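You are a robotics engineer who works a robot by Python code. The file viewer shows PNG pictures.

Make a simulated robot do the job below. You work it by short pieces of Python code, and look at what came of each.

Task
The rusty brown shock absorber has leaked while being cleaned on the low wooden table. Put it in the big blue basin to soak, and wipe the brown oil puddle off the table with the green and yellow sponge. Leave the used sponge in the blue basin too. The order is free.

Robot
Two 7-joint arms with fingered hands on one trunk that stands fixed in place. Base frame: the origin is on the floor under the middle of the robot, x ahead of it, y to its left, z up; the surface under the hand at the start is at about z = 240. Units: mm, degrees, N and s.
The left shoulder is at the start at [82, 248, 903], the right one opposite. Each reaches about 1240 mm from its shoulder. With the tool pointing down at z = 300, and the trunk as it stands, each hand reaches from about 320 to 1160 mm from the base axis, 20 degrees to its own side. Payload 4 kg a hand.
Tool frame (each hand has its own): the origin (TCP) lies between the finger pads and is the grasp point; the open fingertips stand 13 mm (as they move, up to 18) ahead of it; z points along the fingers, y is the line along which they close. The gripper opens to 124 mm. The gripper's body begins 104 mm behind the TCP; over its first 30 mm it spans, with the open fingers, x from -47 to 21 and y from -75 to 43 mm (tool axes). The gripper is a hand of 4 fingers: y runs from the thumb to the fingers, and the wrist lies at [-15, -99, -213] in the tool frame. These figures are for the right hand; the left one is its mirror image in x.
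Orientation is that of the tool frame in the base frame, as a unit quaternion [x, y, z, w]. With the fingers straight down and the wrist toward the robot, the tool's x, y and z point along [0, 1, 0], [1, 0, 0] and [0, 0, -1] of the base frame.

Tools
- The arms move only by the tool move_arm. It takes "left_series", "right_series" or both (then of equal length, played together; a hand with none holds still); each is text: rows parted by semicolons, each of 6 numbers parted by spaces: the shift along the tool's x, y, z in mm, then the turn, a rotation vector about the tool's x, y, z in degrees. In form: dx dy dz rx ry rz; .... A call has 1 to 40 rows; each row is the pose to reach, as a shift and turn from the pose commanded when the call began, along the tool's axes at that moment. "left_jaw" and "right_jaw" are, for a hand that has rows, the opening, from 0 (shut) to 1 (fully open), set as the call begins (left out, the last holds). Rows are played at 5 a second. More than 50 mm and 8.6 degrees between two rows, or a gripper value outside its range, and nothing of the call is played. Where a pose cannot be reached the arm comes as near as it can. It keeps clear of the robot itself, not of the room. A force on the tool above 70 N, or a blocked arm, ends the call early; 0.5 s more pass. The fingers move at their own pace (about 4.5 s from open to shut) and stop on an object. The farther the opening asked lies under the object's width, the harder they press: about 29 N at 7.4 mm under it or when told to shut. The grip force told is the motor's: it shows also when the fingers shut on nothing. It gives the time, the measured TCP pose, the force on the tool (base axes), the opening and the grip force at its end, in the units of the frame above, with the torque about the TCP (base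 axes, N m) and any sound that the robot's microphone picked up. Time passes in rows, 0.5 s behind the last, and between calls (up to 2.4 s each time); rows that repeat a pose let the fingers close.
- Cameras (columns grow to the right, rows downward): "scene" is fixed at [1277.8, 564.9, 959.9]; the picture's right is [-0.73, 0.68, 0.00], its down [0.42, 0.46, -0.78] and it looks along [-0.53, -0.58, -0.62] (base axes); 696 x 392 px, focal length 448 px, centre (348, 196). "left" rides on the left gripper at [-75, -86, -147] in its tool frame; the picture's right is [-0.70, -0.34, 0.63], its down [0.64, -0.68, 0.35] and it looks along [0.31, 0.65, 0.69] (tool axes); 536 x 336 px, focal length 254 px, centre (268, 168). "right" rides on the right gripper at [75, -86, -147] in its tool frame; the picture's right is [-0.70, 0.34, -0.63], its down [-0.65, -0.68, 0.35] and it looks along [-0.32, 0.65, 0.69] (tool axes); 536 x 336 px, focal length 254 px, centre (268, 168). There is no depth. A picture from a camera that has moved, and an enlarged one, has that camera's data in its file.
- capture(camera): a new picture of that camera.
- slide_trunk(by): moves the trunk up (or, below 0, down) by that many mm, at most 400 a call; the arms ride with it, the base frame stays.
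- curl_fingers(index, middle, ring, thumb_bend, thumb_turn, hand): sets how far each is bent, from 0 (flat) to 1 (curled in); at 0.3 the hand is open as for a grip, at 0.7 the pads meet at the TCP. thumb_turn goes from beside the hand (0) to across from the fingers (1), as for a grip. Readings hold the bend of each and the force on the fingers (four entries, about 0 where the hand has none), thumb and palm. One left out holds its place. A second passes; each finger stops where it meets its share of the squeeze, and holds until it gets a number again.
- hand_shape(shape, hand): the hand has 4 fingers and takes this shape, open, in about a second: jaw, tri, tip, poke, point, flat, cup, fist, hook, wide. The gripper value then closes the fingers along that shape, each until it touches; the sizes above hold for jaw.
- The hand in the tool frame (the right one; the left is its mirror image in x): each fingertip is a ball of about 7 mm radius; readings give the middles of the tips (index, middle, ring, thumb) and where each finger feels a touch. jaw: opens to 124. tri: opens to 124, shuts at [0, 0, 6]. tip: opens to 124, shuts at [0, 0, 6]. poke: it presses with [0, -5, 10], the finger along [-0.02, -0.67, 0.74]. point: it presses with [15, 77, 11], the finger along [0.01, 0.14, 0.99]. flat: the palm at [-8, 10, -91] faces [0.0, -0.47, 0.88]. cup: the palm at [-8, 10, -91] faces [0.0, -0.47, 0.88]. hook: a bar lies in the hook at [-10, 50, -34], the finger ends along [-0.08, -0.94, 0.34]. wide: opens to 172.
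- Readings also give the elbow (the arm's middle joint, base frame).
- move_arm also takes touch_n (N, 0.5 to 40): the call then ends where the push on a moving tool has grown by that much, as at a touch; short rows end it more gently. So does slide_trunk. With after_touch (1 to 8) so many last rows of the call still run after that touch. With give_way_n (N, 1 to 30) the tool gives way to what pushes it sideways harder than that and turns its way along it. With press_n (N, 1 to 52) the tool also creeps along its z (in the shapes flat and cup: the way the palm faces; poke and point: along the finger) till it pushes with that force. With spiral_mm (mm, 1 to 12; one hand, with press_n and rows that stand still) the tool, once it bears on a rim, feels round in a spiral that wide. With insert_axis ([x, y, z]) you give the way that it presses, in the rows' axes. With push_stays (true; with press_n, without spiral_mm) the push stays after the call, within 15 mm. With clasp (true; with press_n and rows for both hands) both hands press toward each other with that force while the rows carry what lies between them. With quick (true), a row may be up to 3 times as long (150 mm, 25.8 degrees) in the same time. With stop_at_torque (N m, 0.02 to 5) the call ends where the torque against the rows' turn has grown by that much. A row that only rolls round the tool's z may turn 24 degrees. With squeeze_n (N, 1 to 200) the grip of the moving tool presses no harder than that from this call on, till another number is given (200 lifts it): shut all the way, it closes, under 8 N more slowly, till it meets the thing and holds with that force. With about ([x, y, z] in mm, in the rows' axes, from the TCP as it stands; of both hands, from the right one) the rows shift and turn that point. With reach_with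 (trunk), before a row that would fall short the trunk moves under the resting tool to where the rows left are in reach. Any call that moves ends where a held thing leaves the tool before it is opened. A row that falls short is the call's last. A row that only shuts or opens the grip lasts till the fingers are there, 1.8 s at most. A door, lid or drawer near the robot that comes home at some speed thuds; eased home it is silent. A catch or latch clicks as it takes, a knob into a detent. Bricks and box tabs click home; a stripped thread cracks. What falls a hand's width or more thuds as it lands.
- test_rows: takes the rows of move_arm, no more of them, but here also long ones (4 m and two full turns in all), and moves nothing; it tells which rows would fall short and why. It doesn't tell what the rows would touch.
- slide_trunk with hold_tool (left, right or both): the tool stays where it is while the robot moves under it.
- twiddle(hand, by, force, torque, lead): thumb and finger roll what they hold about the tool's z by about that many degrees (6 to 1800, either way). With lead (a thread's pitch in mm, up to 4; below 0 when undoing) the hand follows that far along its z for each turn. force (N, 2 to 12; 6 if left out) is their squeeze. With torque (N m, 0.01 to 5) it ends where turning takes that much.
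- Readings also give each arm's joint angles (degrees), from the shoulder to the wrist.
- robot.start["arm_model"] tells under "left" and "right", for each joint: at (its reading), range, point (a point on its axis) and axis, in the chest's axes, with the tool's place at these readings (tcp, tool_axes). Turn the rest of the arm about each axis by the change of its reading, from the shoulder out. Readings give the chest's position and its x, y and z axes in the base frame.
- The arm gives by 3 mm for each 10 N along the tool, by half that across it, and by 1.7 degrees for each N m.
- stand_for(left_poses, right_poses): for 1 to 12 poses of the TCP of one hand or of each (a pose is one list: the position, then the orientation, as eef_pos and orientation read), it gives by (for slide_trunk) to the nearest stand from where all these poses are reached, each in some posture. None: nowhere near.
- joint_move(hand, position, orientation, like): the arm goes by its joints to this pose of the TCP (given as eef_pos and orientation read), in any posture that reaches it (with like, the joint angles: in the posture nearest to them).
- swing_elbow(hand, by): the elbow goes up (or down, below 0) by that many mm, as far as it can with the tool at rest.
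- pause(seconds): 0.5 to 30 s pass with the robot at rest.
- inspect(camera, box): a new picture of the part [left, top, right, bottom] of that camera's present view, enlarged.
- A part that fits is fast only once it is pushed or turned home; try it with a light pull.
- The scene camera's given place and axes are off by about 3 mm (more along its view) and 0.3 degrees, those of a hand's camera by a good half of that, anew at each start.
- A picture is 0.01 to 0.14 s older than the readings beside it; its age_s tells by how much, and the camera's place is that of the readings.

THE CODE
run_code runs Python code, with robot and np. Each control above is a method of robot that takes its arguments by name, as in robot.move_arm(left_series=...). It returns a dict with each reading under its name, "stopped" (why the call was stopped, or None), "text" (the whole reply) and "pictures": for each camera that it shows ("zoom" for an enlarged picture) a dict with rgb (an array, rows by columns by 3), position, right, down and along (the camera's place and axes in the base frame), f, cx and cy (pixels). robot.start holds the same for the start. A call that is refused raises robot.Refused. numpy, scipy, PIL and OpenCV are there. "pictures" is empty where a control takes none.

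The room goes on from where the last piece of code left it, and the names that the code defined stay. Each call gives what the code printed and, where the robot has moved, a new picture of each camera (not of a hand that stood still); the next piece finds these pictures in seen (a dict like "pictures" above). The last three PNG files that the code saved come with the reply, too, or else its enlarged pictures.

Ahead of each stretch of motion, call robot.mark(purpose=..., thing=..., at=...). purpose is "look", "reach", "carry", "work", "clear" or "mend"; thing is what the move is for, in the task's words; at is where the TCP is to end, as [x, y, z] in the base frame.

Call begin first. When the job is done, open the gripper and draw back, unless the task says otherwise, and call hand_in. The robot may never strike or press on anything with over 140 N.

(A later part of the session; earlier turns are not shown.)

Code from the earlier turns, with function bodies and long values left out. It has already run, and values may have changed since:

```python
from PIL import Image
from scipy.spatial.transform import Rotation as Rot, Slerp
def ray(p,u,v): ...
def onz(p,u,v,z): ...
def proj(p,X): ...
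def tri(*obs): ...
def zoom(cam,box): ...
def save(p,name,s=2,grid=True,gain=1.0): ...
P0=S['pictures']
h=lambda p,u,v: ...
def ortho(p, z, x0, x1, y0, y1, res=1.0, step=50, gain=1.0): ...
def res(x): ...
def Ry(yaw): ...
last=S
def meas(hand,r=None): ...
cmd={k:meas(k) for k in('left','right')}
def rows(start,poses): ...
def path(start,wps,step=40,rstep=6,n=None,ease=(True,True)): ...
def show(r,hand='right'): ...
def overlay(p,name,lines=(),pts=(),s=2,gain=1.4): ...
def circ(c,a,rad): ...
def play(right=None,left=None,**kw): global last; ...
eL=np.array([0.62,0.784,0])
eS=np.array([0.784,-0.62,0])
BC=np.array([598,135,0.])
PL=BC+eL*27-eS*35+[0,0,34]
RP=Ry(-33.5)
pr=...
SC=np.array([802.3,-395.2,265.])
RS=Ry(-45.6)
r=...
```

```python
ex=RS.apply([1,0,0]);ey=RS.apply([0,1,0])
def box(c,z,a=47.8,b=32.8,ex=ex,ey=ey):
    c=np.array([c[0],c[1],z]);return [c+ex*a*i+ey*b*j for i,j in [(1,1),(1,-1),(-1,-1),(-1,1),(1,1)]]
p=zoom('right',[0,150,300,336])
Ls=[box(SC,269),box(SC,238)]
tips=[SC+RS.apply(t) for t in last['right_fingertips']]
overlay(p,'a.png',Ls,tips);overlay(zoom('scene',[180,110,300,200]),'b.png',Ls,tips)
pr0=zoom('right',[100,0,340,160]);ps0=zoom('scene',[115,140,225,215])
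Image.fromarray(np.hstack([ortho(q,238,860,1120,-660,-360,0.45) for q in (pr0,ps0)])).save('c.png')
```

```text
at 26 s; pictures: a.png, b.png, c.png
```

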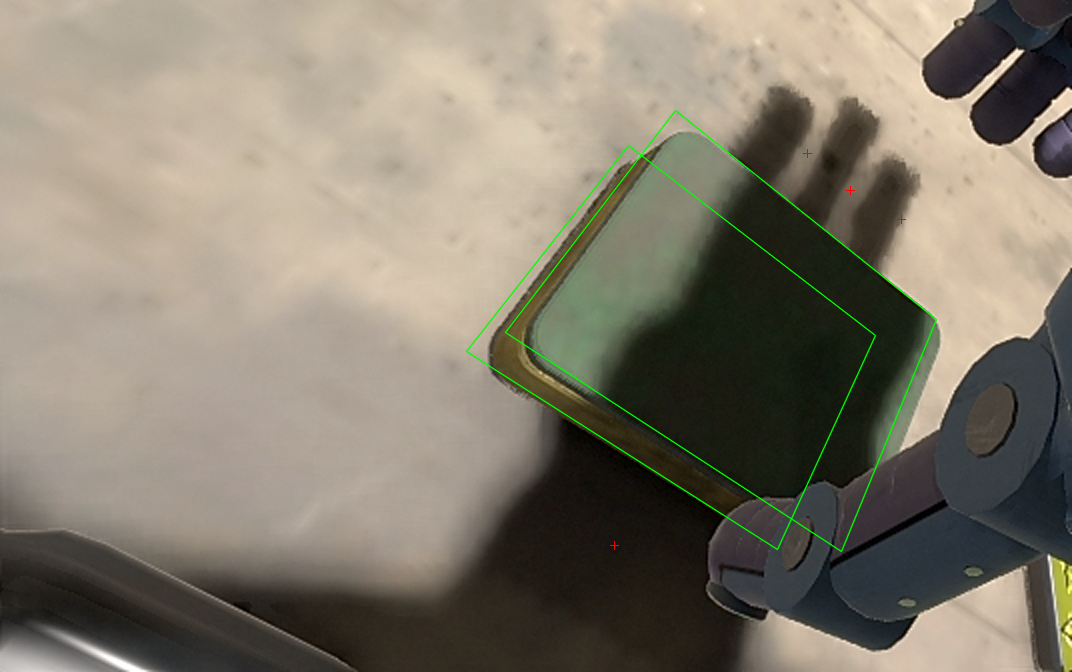

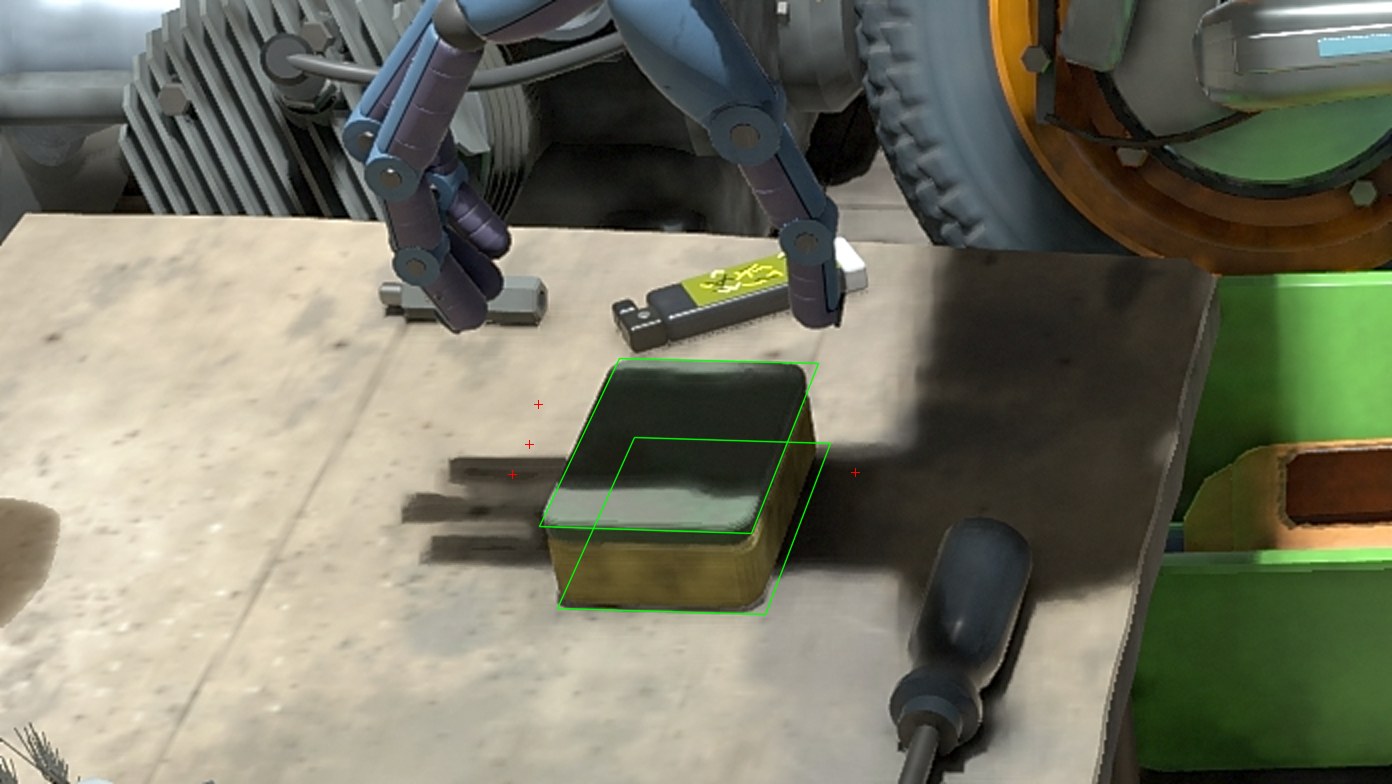

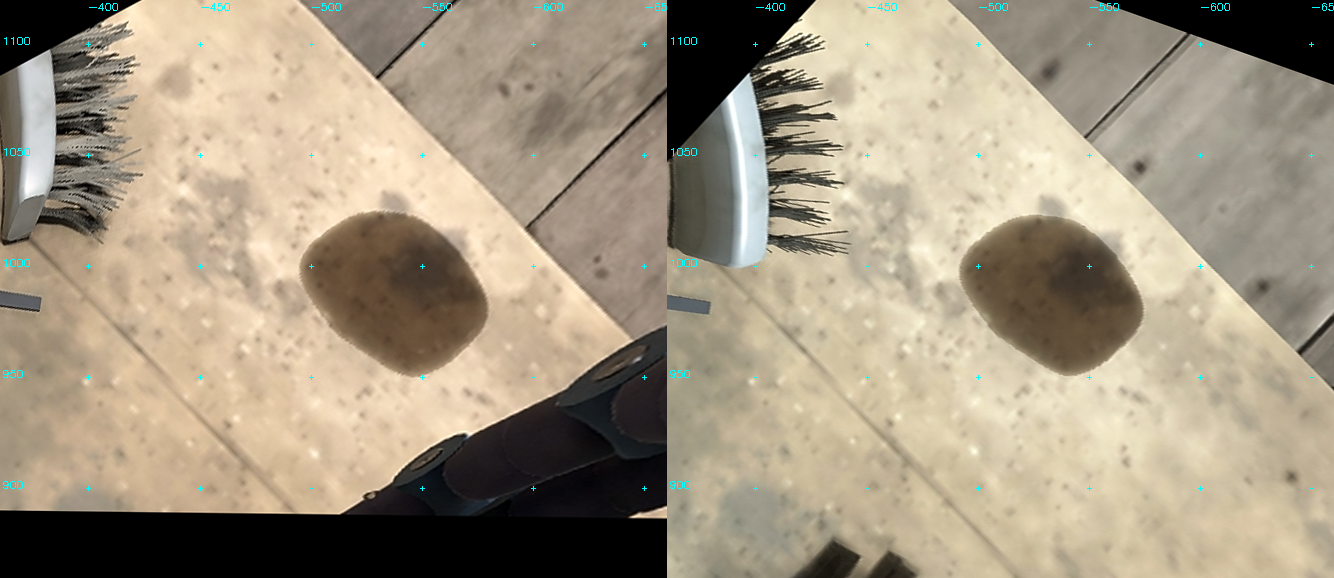

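```python
pc=seen['right'];pe,re=meas('right')
pt=dict(position=re.inv().apply(pc['position']-pe),right=re.inv().apply(pc['right']),down=re.inv().apply(pc['down']),along=re.inv().apply(pc['along']),f=pc['f'],cx=268,cy=168)
def onx(u,v,x):
    o,d=ray(pt,u,v);return o+d*(x-o[0])/d[0]
for n,dip,tip in [('94',(225,298),(0.1,-54.1,5.5)),('64',(238,245),(-0.7,-40.6,5.5)),('30',(243,238),(0.2,-30,8))]:
    print(n,[onx(*dip,x) for x in (-5,0,8,15)],proj(pt,tip))
# the 64 mm opening was also seen by the scene camera
pe1=np.array([943.8,-370.6,334.2]);re1=Rot.from_quat([0.791,0.61,0.04,-0.03]);ps=P0['scene']
st=dict(position=re1.inv().apply(ps['position']-pe1),right=re1.inv().apply(ps['right']),down=re1.inv().apply(ps['down']),along=re1.inv().apply(ps['along']),f=ps['f'],cx=348,cy=196)
k=784/110;cv=lambda u,v:(200+(u-696)/k,165+(v-392)/k)
print(tri((st,*cv(688,350)),(pt,238,245)),tri((st,*cv(741,386)),(pt,219,283)),tri((st,*cv(646,255)),(pt,283,216)))
```

```text
94 [array([ -5. , -49.6,   0.1]), array([  0. , -51.9,  -9.2]), array([  8. , -55.6, -24. ]), array([ 15. , -58.9, -37. ])] [210.5 301.5]
64 [array([ -5. , -11.2,  14.7]), array([  0. , -15.9,   4.5]), array([  8. , -23.5, -11.8]), array([ 15. , -30.1, -26. ])] [221.8 280.2]
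30 [array([-5. , -5.7, 12.1]), array([  0. , -10.8,   2. ]), array([  8. , -18.9, -14. ]), array([ 15. , -25.9, -28. ])] [226.1 264.2]
(array([  7.8, -22.9, -12.2]), [0.7, 0.7]) (array([ -4. , -39.3,  12.7]), [1.5, 1.5]) (array([ 12.5, -16. , -53.4]), [0.6, 0.6])
at 26 s; pictures: none, as the robot has not moved
```

```python
SPC=np.array([800.6,-397.4,0])
GS=SPC+ex*3+ey*10.5+[0,0,260.5]
robot.mark(purpose='reach',thing='green and yellow sponge',at=GS.round(1).tolist())
r=play(right=path(cmd['right'],[(GS+[0,0,32],RS),(GS,RS)],step=18),squeeze_n=18)
if not r['stopped'] and np.linalg.norm(r['right_ft_force'])<3:
    r=robot.curl_fingers(index=0.7,middle=0.7,ring=0.7,hand='right');last=r;show(r)
save(zoom('scene',[180,110,300,200]),'a.png',grid=False,gain=1.7)
save(zoom('right',[80,130,380,336]),'b.png',grid=False,gain=1.7)
```

```text
stopped: None
time: 27.5
right_eef_pos: [811.5, -400.4, 261.9]
right_orientation: [0.925, 0.379, 0.0, 0.002]
right_ft_force: [-0.3, -0.7, -0.5]
right_moment: [0.0, -0.01, -0.01]
right_grip_width: 94.0
right_finger_force: 0.0
right_bend: [0.4, 0.4, 0.4, 0.39, 0.99]
right_finger forces: [0.0, 0.0, 0.1, 0.0, 0.1, 0.1]
right_fingertips: [[8.9, 53.5, 4.0], [-8.4, 53.0, 4.0], [-25.3, 53.9, -0.2], [0.1, -54.1, 5.5]]
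right_joint angles: [94.7, 45.6, -116.0, 87.0, -144.8, 62.9, -62.5]
right_elbow: [451.5, -598.4, 775.9]
right joints allow a turn about the tool's z of: [280.0, -100.0]
chest position: [50.7, 0.4, 913.8]
stopped: None t 28.8
  right_eef_pos [811.8, -400.1, 262.4]
  right_orientation [0.925, 0.379, 0.0, 0.002]
  right_ft_force [-0.1, -0.4, 2.5]
  right_mean force [-0.16, 0.12, 0.11]
  right_moment [-0.03, -0.01, -0.04]
  right_grip_width 71.0
  right_finger_force 0.1
  right_shape fingers
  right_bend [0.53, 0.53, 0.55, 0.42, 0.99]
  right_finger forces [0.0, 0.0, 0.0, 0.0, 0.0, 0.1]
  right_fingertips [[12.9, 30.1, 8.8], [-7.5, 30.0, 8.9], [-27.0, 28.6, 2.9], [0.3, -55.0, 3.7]]
  right_joint angles [94.7, 45.6, -116.0, 87.0, -144.7, 62.9, -62.6]
  right_elbow [446.4, -595.6, 781.0]
  chest position [50.7, 0.5, 913.8]
at 29 s; pictures: scene, right, a.png, b.png
```

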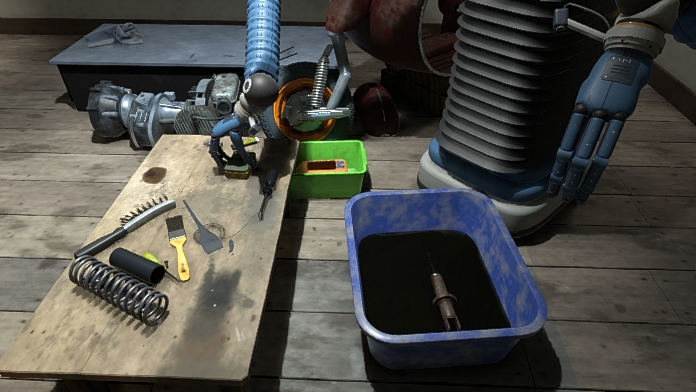

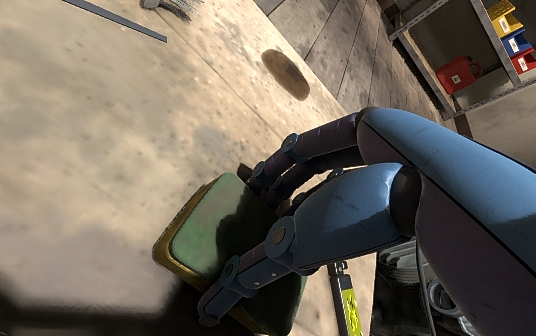

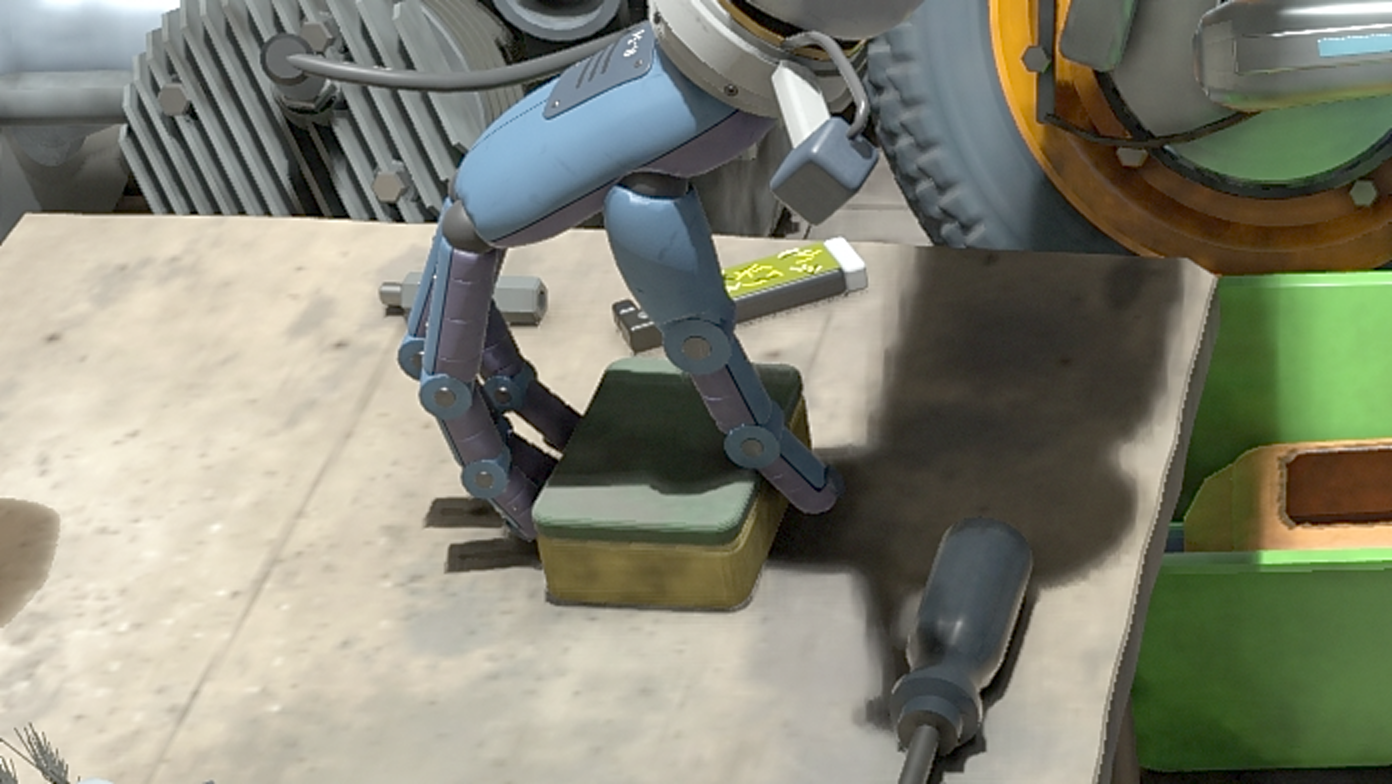

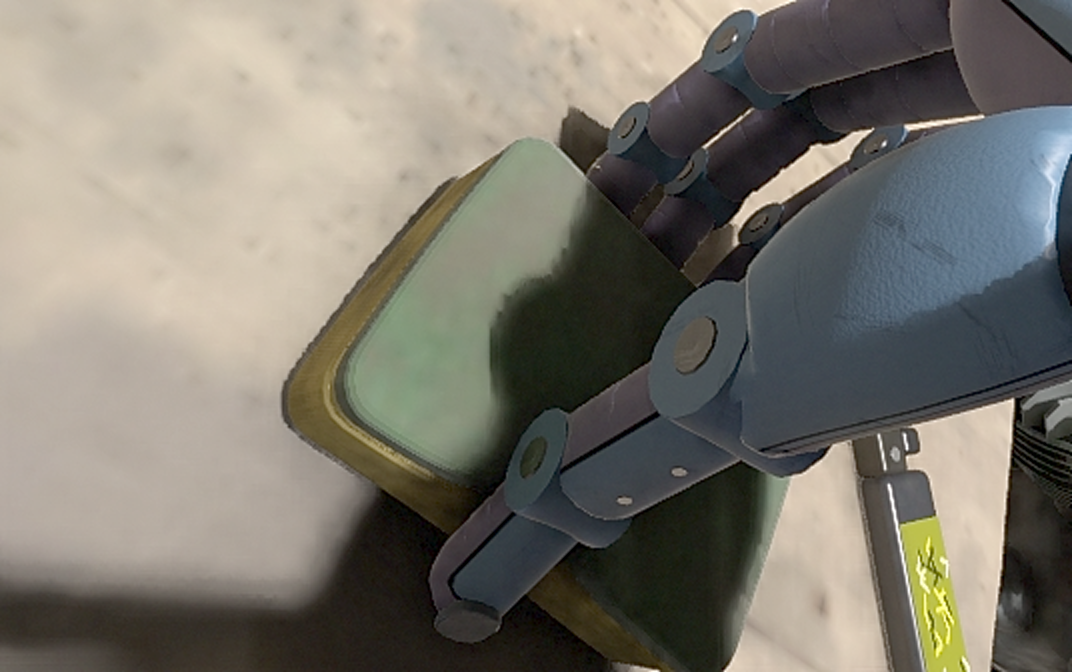

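```python
c=robot.capture(camera='right');print(c['text'],list(c.keys()))
save(zoom('scene',[200,130,280,190]),'a.png',grid=False,gain=1.7)
save(zoom('right',[80,130,380,336]),'b.png',grid=False,gain=1.7)
```

```text
taken ['stopped', 'text', 'taken', 'pictures']
at 30 s; pictures: a.png, b.png
```

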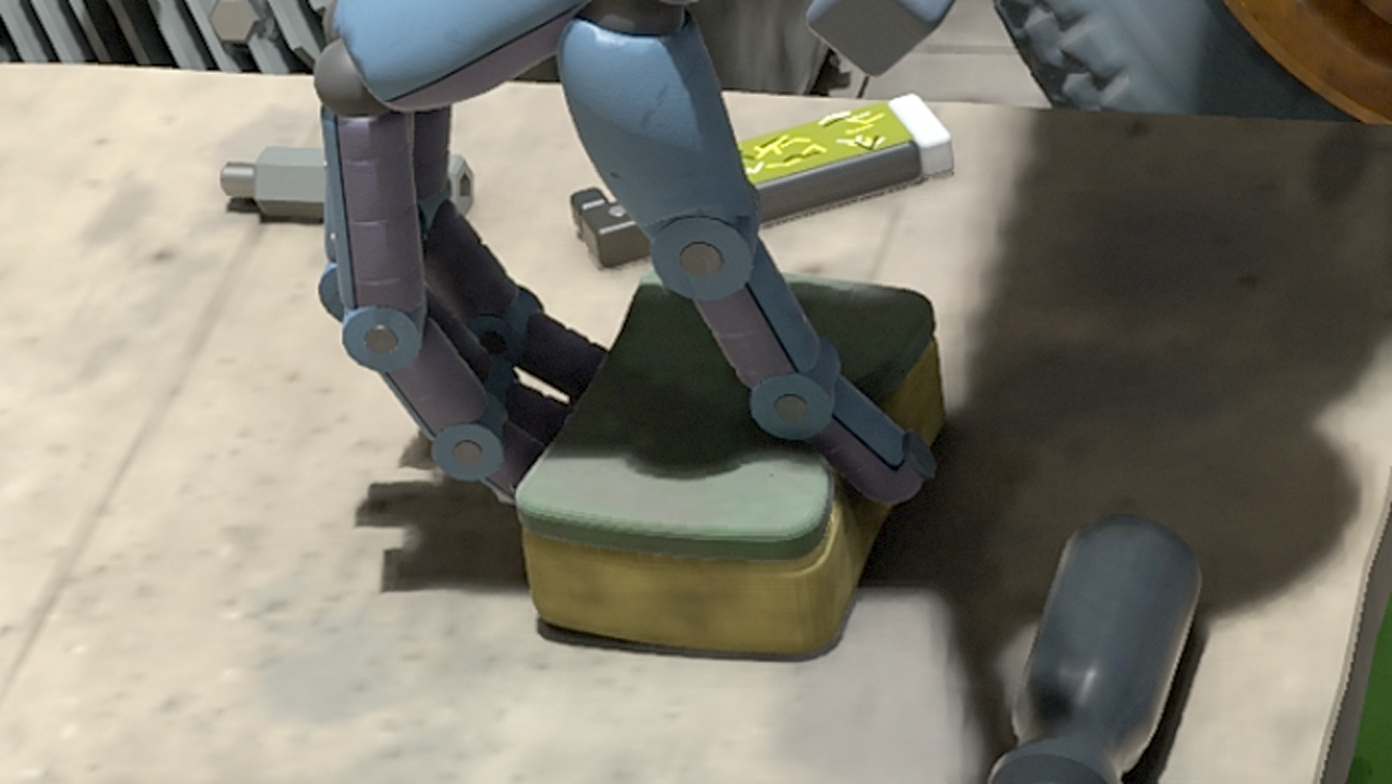

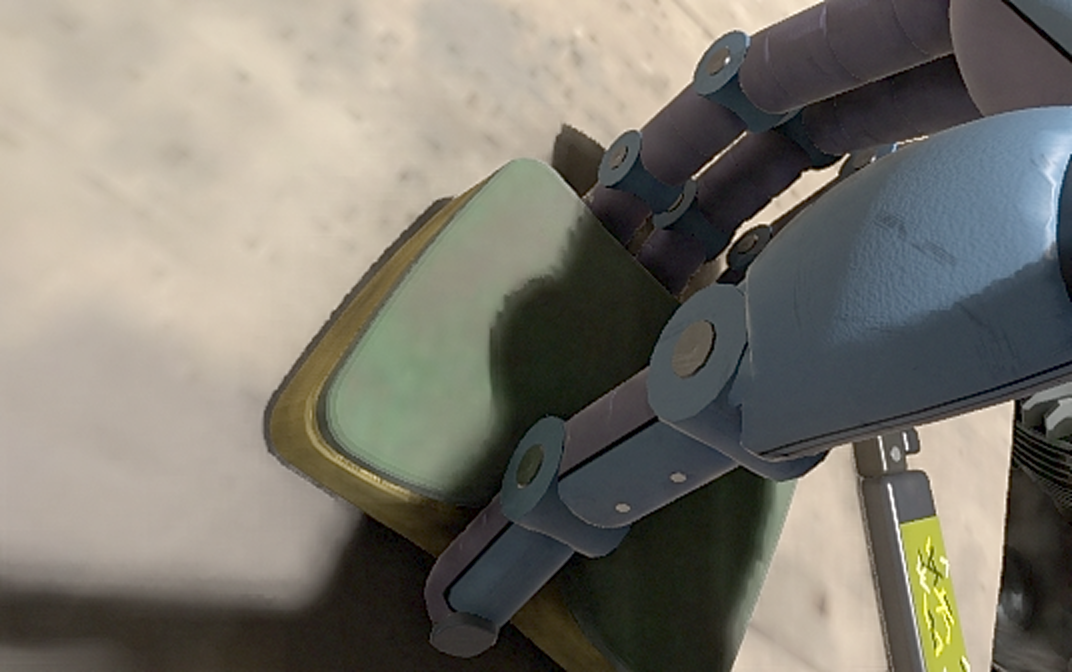

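```python
PC=np.array([988,-536,0.])
OFF=ex*3+ey*14   # TCP minus sponge centre
W0=PC+ey*34+OFF
pr=path(cmd['right'],[(GS+ey*4+[0,0,22],RS),((GS+W0)/2*[1,1,0]+[0,0,295],RS),(W0+[0,0,282],RS)],step=28)
print(robot.test_rows(right_series=rows(cmd['right'],pr+[(W0+[0,0,252],RS),(W0+ex*30+[0,0,252],RS),(W0-ex*30+[0,0,252],RS)]))['text'])
robot.mark(purpose='carry',thing='green and yellow sponge',at=(W0+[0,0,261]).round(1).tolist())
r=play(right=pr)
s1=zoom('scene',[105,120,195,195]);r1=zoom('right',[80,130,380,336])
save(s1,'a.png',gain=1.5);save(r1,'b.png',gain=1.5)
```

```text
right hand would fall short: row 15 (row 15: the arm is stretched; short by 21.0 mm and 0.0 degrees; another posture of the arm reaches the last pose; with reach_with the robot looks for a place from which the rows are in reach)
right fingertips at the last pose, as now bent (base frame): [[1017.0, -589.0, 249.0], [1003.0, -600.0, 249.0], [991.0, -611.0, 255.0], [962.0, -546.0, 252.0]]
stopped: None
time: 33.7
right_eef_pos: [1023.4, -566.5, 282.5]
right_orientation: [0.925, 0.38, -0.001, 0.001]
right_ft_force: [0.2, 0.3, -1.4]
right_moment: [-0.04, -0.01, 0.02]
right_grip_width: 54.1
right_finger_force: 0.1
right_bend: [0.67, 0.68, 0.69, 0.42, 0.99]
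right_finger forces: [0.0, 0.1, 0.0, 0.1, 0.0, 0.0]
right_fingertips: [[8.3, 9.8, 5.9], [-9.6, 8.8, 5.5], [-24.5, 8.3, -0.2], [0.5, -57.8, 3.2]]
right_joint angles: [90.9, 29.9, -109.0, 32.2, -116.6, 40.6, -105.4]
right_elbow: [518.1, -477.1, 734.5]
right joints allow a turn about the tool's z of: [20.0, -30.0]
chest position: [50.1, 0.8, 916.1]
at 34 s; pictures: scene, right, a.png, b.png
```

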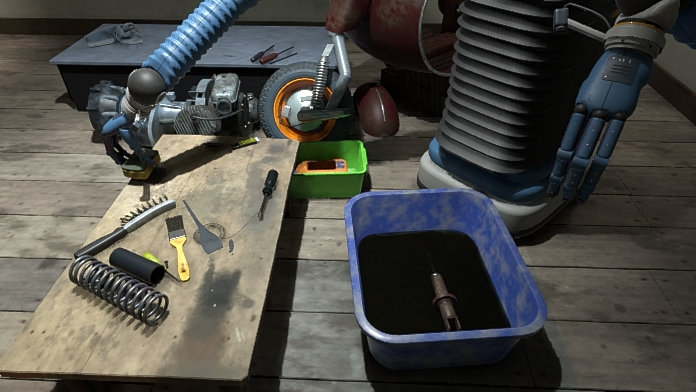

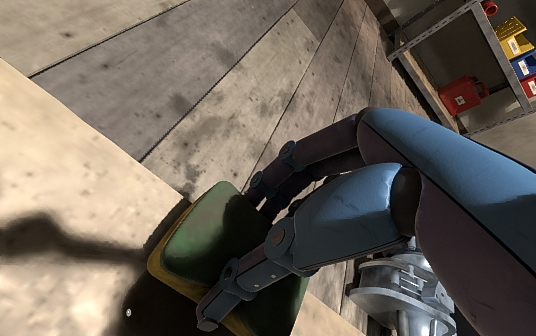

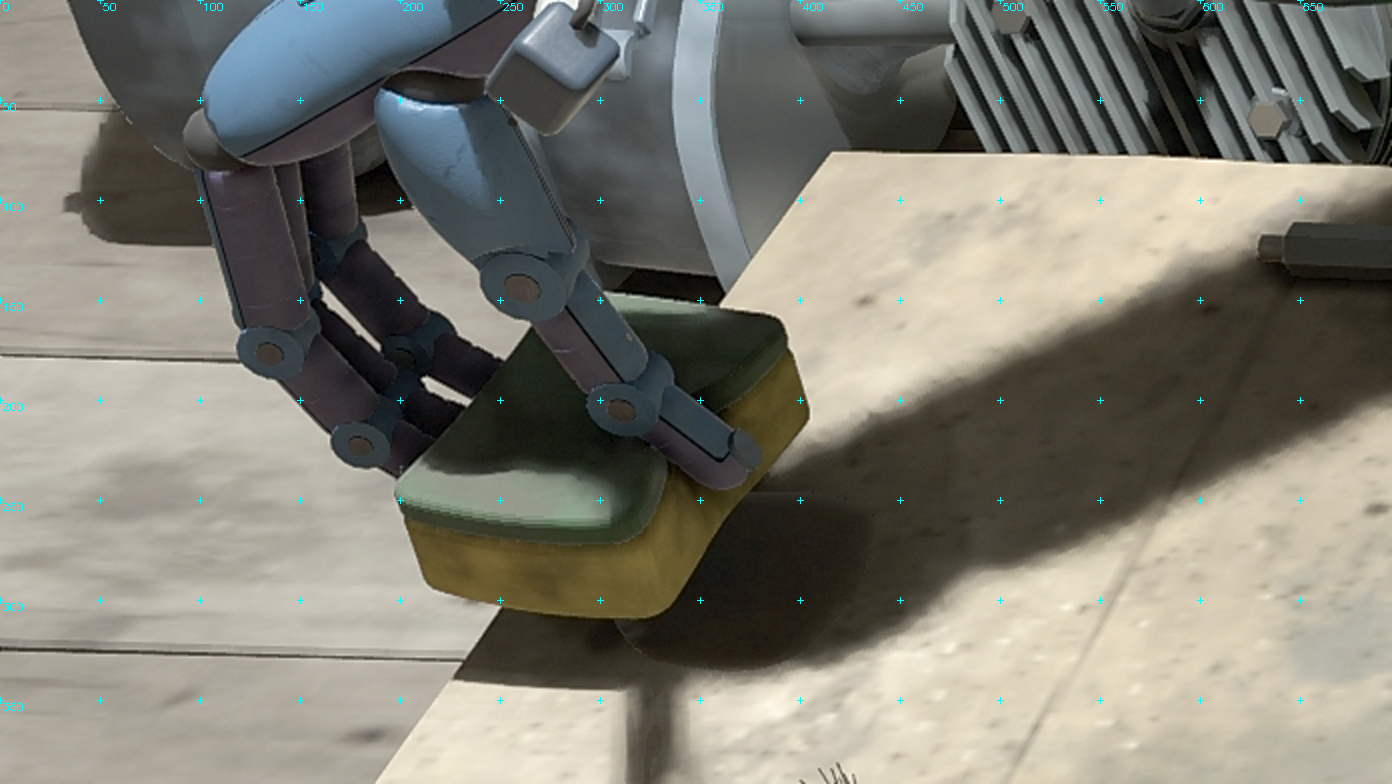

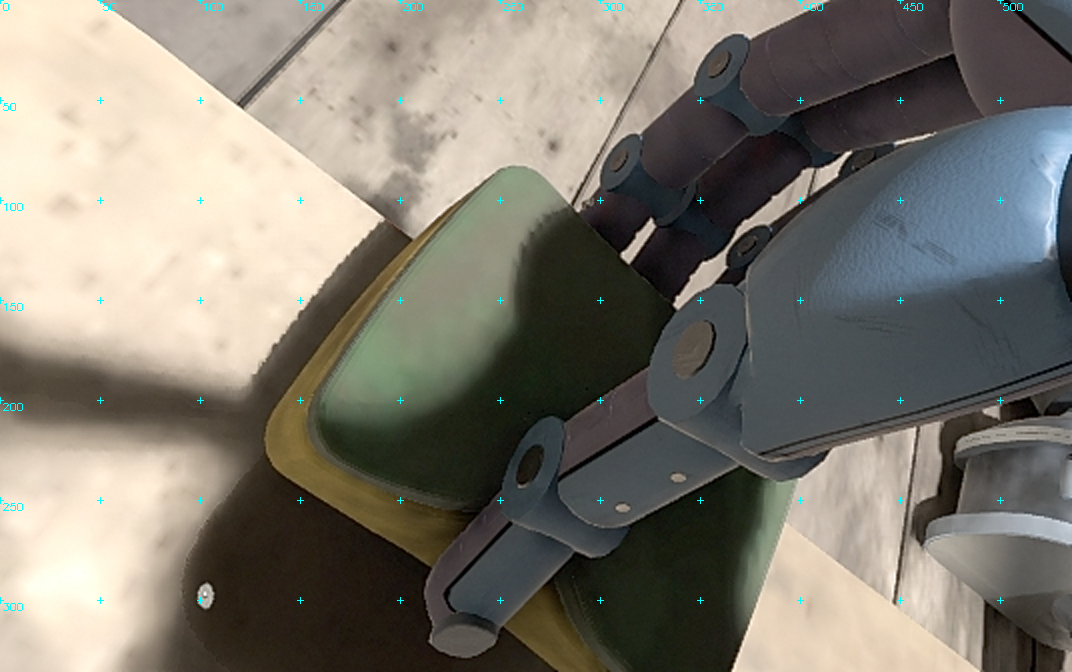

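```python
pe,re=meas('right')
for n,a,b in [('bot thumb',(655,617),(266,448)),('top finger',(397,488),(520,168)),('top thumb',(625,524),(318,432))]:
    X,e=tri(h(s1,*a),h(r1,*b));print(n,X,e,re.inv().apply(X-pe))
def onplane(p,u,v,c,n):
    o,d=ray(p,u,v);return o+d*((c-o)@n)/(d@n)
for q in [(432,588),(500,607),(600,617),(650,617)]:
    X=onplane(s1,q[0]/2,q[1]/2,pe+ex*43,ex);print(X,re.inv().apply(X-pe))
print(len(pr))
for tilt in (0,4):
    RW=RS*Rot.from_euler('x',tilt,degrees=True);print(RW.apply([0,1,0])*100)
    pw=path(cmd['right'],[(W0+[0,0,255],RW)],step=8)+path((W0+[0,0,255],RW),[(W0-ey*80+[0,0,255],RW)],step=10)
    print(tilt,robot.test_rows(right_series=rows(cmd['right'],pw))['text'])
Image.fromarray(np.hstack([ortho(q,238,860,1120,-660,-360,0.45,gain=2) for q in (r1,s1)])).save('c.png')
```

```text
bot thumb [1018.6 -502.6  257.1] [2.3, 2.3] [ 41.6 -48.8  25.2]
top finger [1057.4 -548.1  291.1] [0.8, 0.8] [37.1 10.8 -8.7]
top thumb [1018.7 -502.1  286.1] [1.9, 1.9] [ 41.9 -49.2  -3.8]
[1059.9 -542.3  264.8] [43.   8.4 17.6]
[1048.7 -530.9  259.4] [43.1 -7.5 23. ]
[1031.1 -512.9  257.2] [ 43.2 -32.8  25.1]
[1021.9 -503.5  257.7] [ 43.3 -45.9  24.6]
13
[ 70.  -71.4   0. ]
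0 every row is in reach
right fingertips at the last pose, as now bent (base frame): [[981.0, -511.0, 251.0], [968.0, -522.0, 251.0], [957.0, -533.0, 257.0], [928.0, -468.0, 254.0]]
[ 69.8 -71.3  -7. ]
4 every row is in reach
right fingertips at the last pose, as now bent (base frame): [[981.0, -511.0, 251.0], [968.0, -522.0, 251.0], [957.0, -533.0, 257.0], [928.0, -468.0, 258.0]]
at 34 s; pictures: scene, c.png
```

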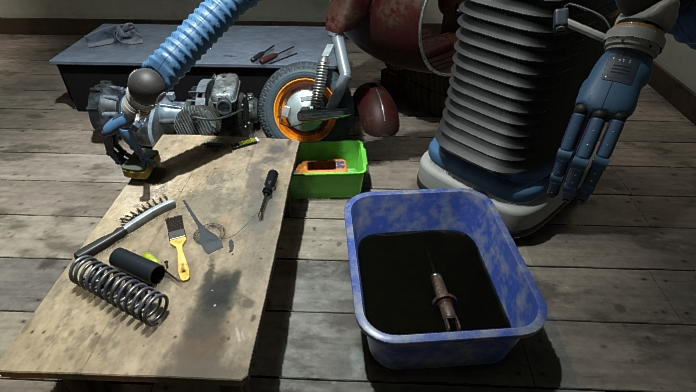

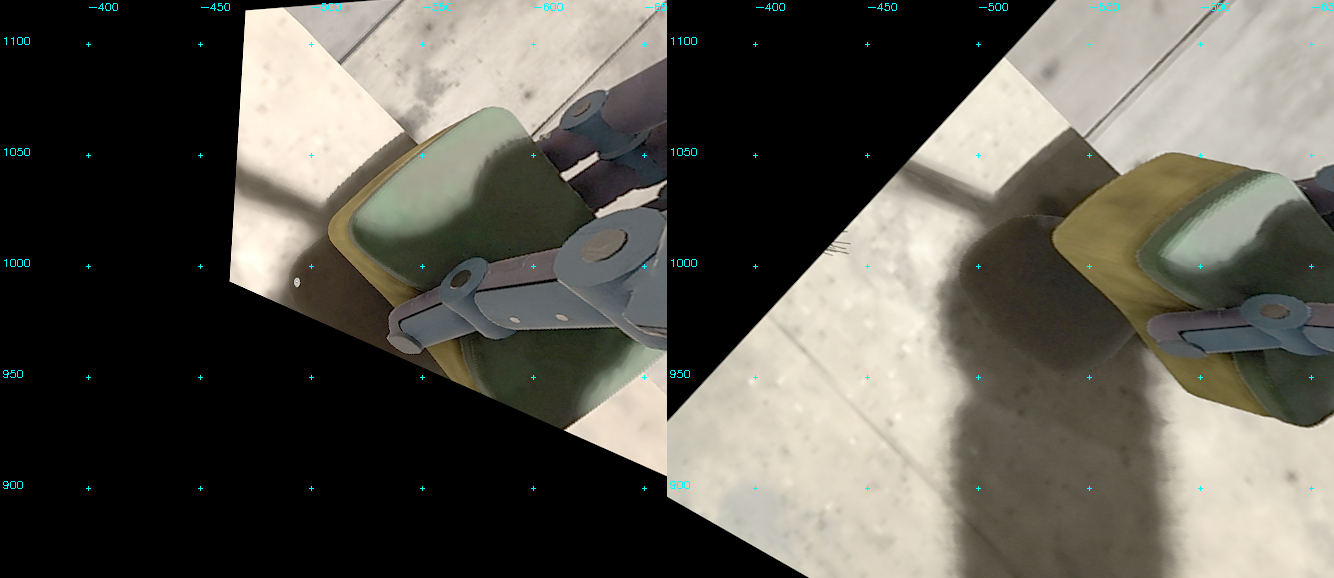

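```python
RW=RS*Rot.from_euler('x',3,degrees=True)
robot.mark(purpose='work',thing='brown oil puddle',at=(W0-ey*80+[0,0,259]).round(1).tolist())
r=play(right=path(cmd['right'],[(W0+[0,0,270],RW),(W0+[0,0,256],RW)],step=4,rstep=1.2,ease=(False,False)),touch_n=4.0)
s1=zoom('scene',[105,125,195,200]);r1=zoom('right',[80,130,380,336])
save(s1,'a.png',gain=1.7);save(r1,'b.png',gain=1.7)
```

```text
stopped: None
time: 35.6
right_eef_pos: [1026.2, -567.3, 258.3]
right_orientation: [0.926, 0.378, -0.01, -0.022]
right_ft_force: [0.1, 0.4, 2.5]
right_moment: [0.05, 0.05, 0.01]
right_grip_width: 54.6
right_finger_force: 0.1
right_bend: [0.67, 0.68, 0.69, 0.42, 0.99]
right_finger forces: [0.1, 0.0, 0.0, 0.0, 0.0, 0.1]
right_fingertips: [[8.3, 9.8, 5.9], [-9.6, 8.8, 5.5], [-24.5, 8.3, -0.2], [-0.2, -58.6, 3.3]]
right_joint angles: [86.4, 21.9, -102.5, 13.8, -106.0, 38.4, -122.8]
right_elbow: [531.7, -411.9, 690.4]
right joints allow a turn about the tool's z of: [0.0, -20.0]
chest position: [49.9, 1.2, 916.2]
at 36 s; pictures: scene, right, a.png, b.png
```

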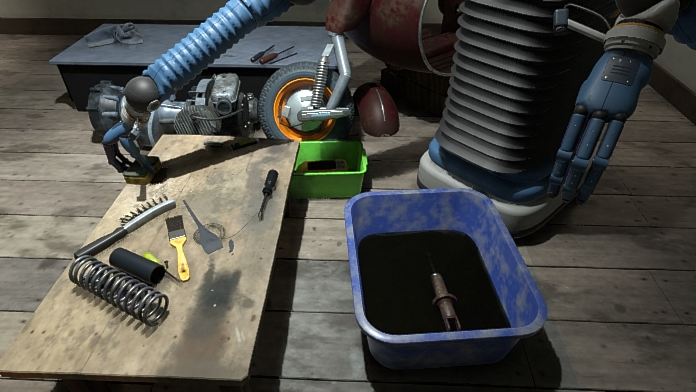

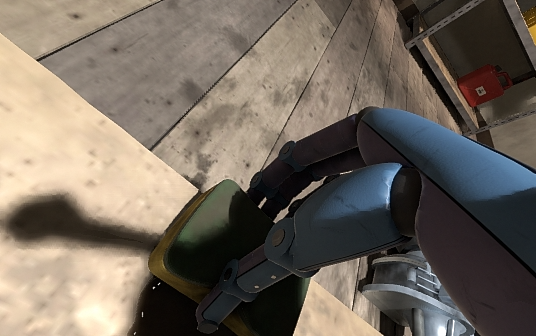

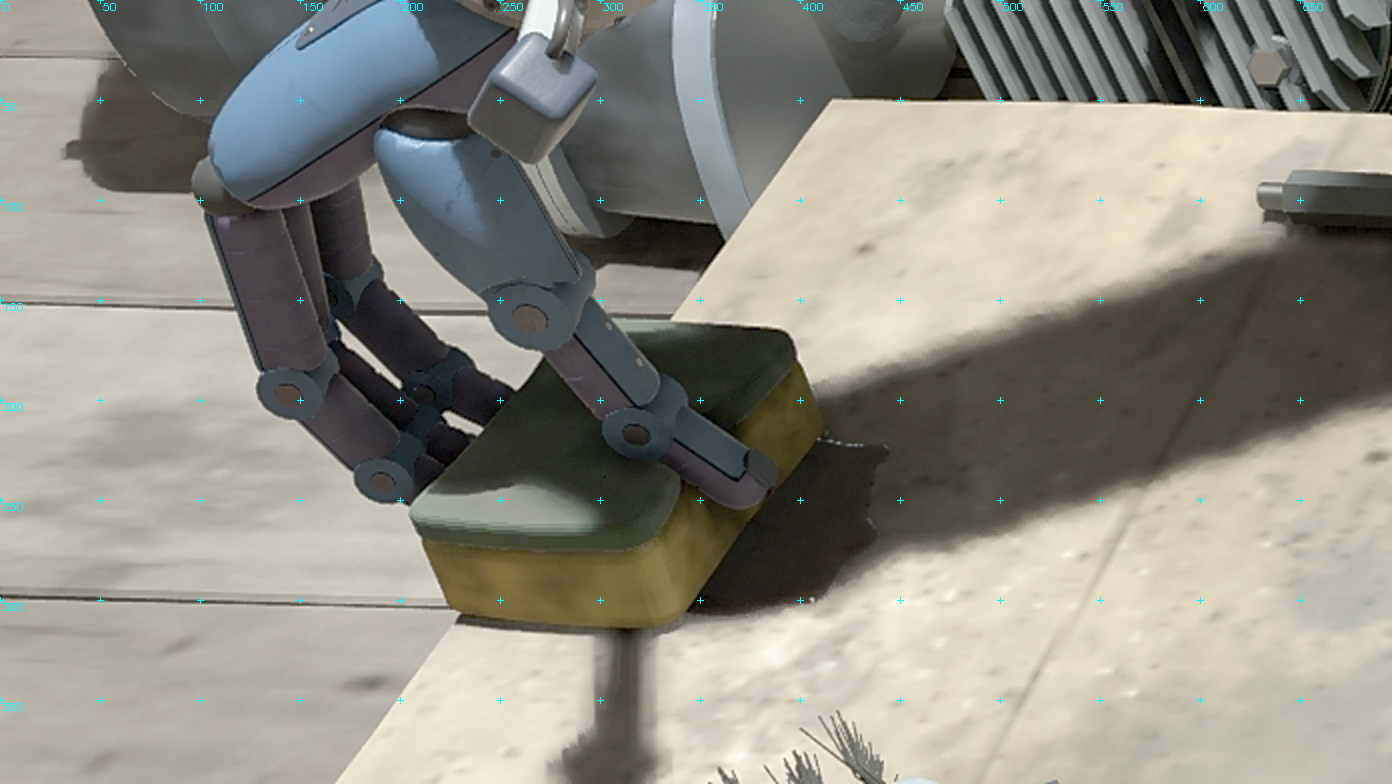

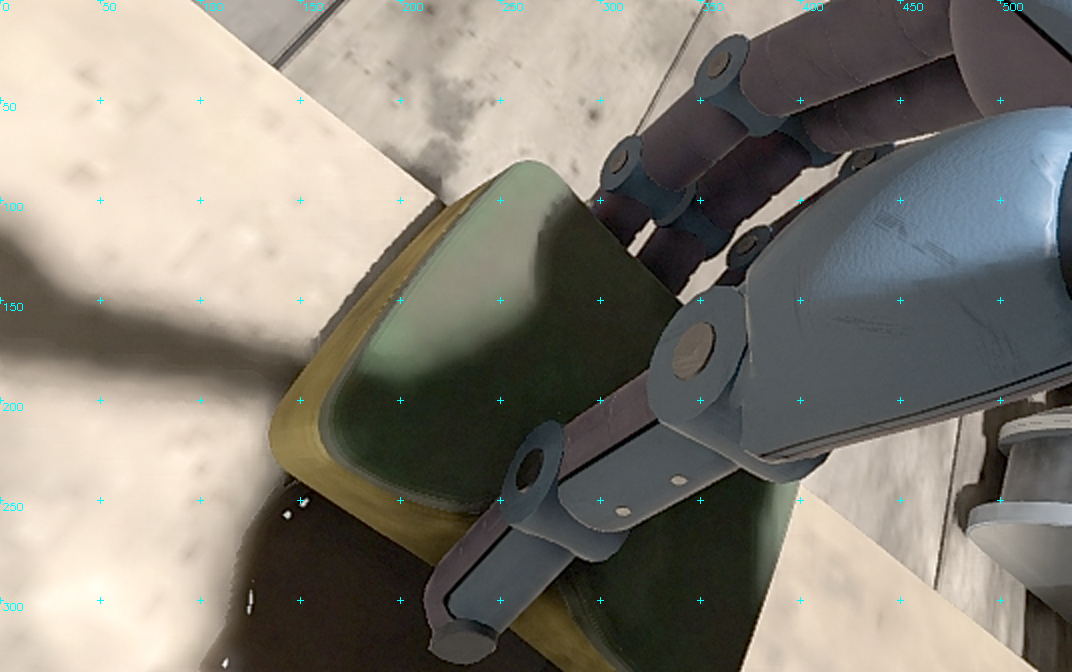

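```python
W1=W0-ey*85-ex*2
r=play(right=path(cmd['right'],[(W1+[0,0,255.5],RW)],step=7))
s1=zoom('scene',[115,130,215,205]);r1=zoom('right',[80,80,380,336])
save(s1,'a.png',gain=1.7,grid=False);save(r1,'b.png',gain=1.7,grid=False)
Image.fromarray(np.hstack([ortho(q,238,860,1120,-660,-360,0.45,gain=1.6) for q in (r1,s1)])).save('c.png')
```

```text
stopped: None
time: 39.4
right_eef_pos: [963.7, -506.9, 257.8]
right_orientation: [0.926, 0.378, -0.009, -0.022]
right_ft_force: [1.3, -0.1, 2.2]
right_moment: [0.03, 0.03, -0.03]
right_grip_width: 54.5
right_finger_force: 0.0
right_bend: [0.67, 0.68, 0.69, 0.42, 0.99]
right_finger forces: [0.0, 0.1, 0.1, 0.0, 0.0, 0.0]
right_fingertips: [[8.3, 9.8, 5.9], [-9.6, 8.8, 5.5], [-24.5, 8.3, -0.2], [-0.2, -58.6, 3.3]]
right_joint angles: [92.3, 36.2, -111.8, 51.8, -124.9, 45.9, -90.0]
right_elbow: [496.0, -530.1, 756.8]
right joints allow a turn about the tool's z of: [50.0, -40.0]
chest position: [49.7, 0.8, 916.2]
at 39 s; pictures: scene, right, a.png, b.png, c.png
```

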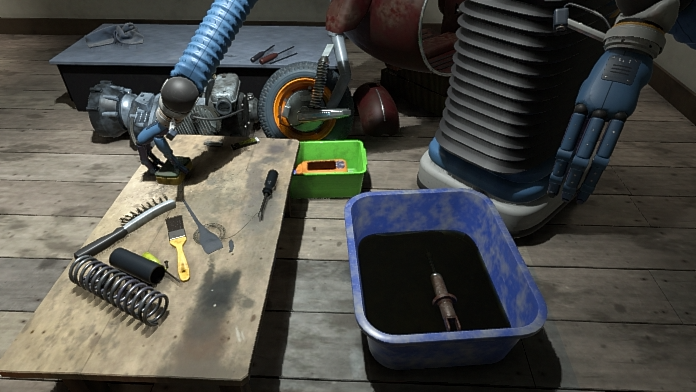

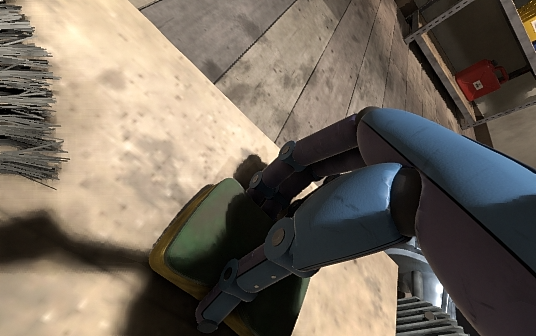

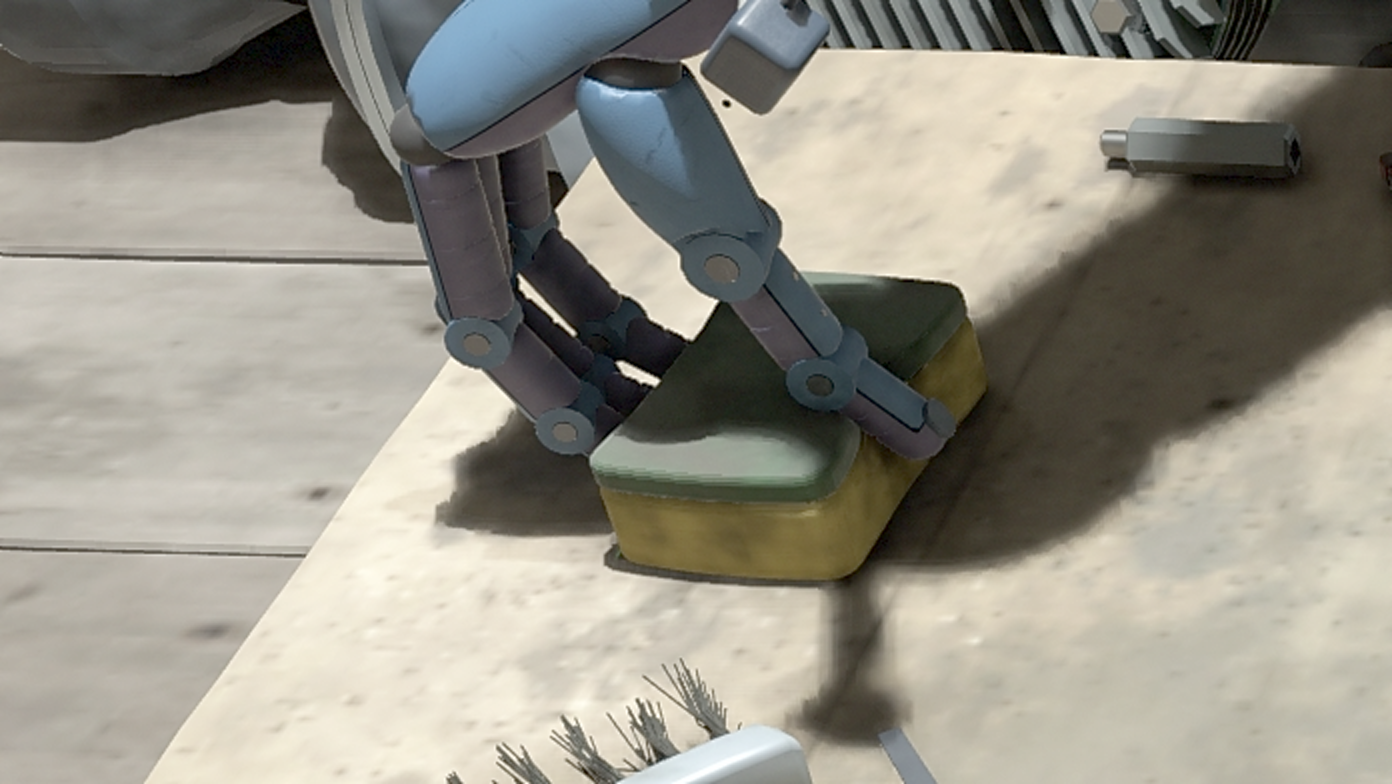

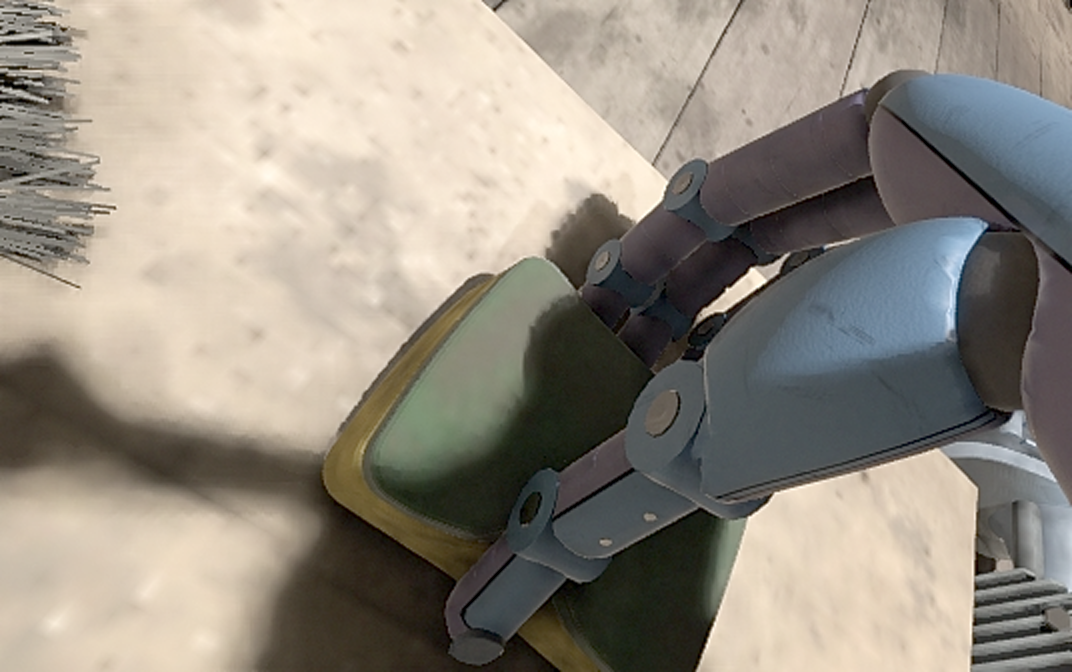

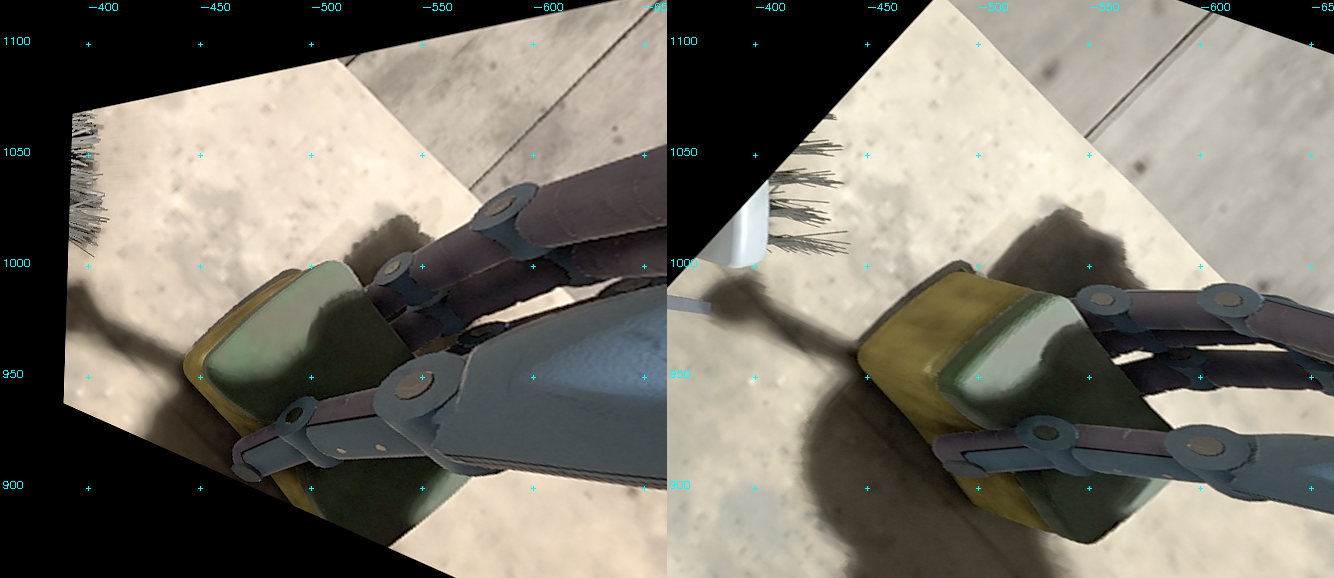

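```python
SP=BC+eS*85-eL*40+[0,0,40]
robot.mark(purpose='carry',thing='green and yellow sponge',at=SP.round(1).tolist())
r=play(right=path(cmd['right'],[(W1+[-4,6,280],RW),([895,-385,325],Ry(-44))],step=30))
s1=zoom('scene',[125,140,215,205])
save(s1,'a.png',grid=False)
ps1=zoom('scene',[115,140,225,215])
Image.fromarray(np.hstack([ortho(q,238,860,1120,-660,-360,0.45,gain=1.0) for q in (ps0,ps1)])).save('c.png')
```

```text
stopped: None
time: 41.4
right_eef_pos: [894.8, -381.8, 326.3]
right_orientation: [0.921, 0.39, 0.0, 0.0]
right_ft_force: [-1.1, 0.0, -0.3]
right_moment: [-0.02, -0.04, 0.0]
right_grip_width: 54.5
right_finger_force: 0.0
right_bend: [0.67, 0.68, 0.69, 0.42, 0.99]
right_finger forces: [0.0, 0.0, 0.0, 0.0, 0.0, 0.0]
right_fingertips: [[8.3, 9.8, 5.9], [-9.6, 8.8, 5.5], [-24.5, 8.3, -0.2], [-0.2, -58.6, 3.3]]
right_joint angles: [99.2, 41.2, -114.1, 79.9, -137.0, 62.0, -71.5]
right_elbow: [484.5, -565.3, 804.2]
right joints allow a turn about the tool's z of: [280.0, -60.0]
chest position: [49.8, 0.9, 916.2]
at 41 s; pictures: scene, right, a.png, c.png
```

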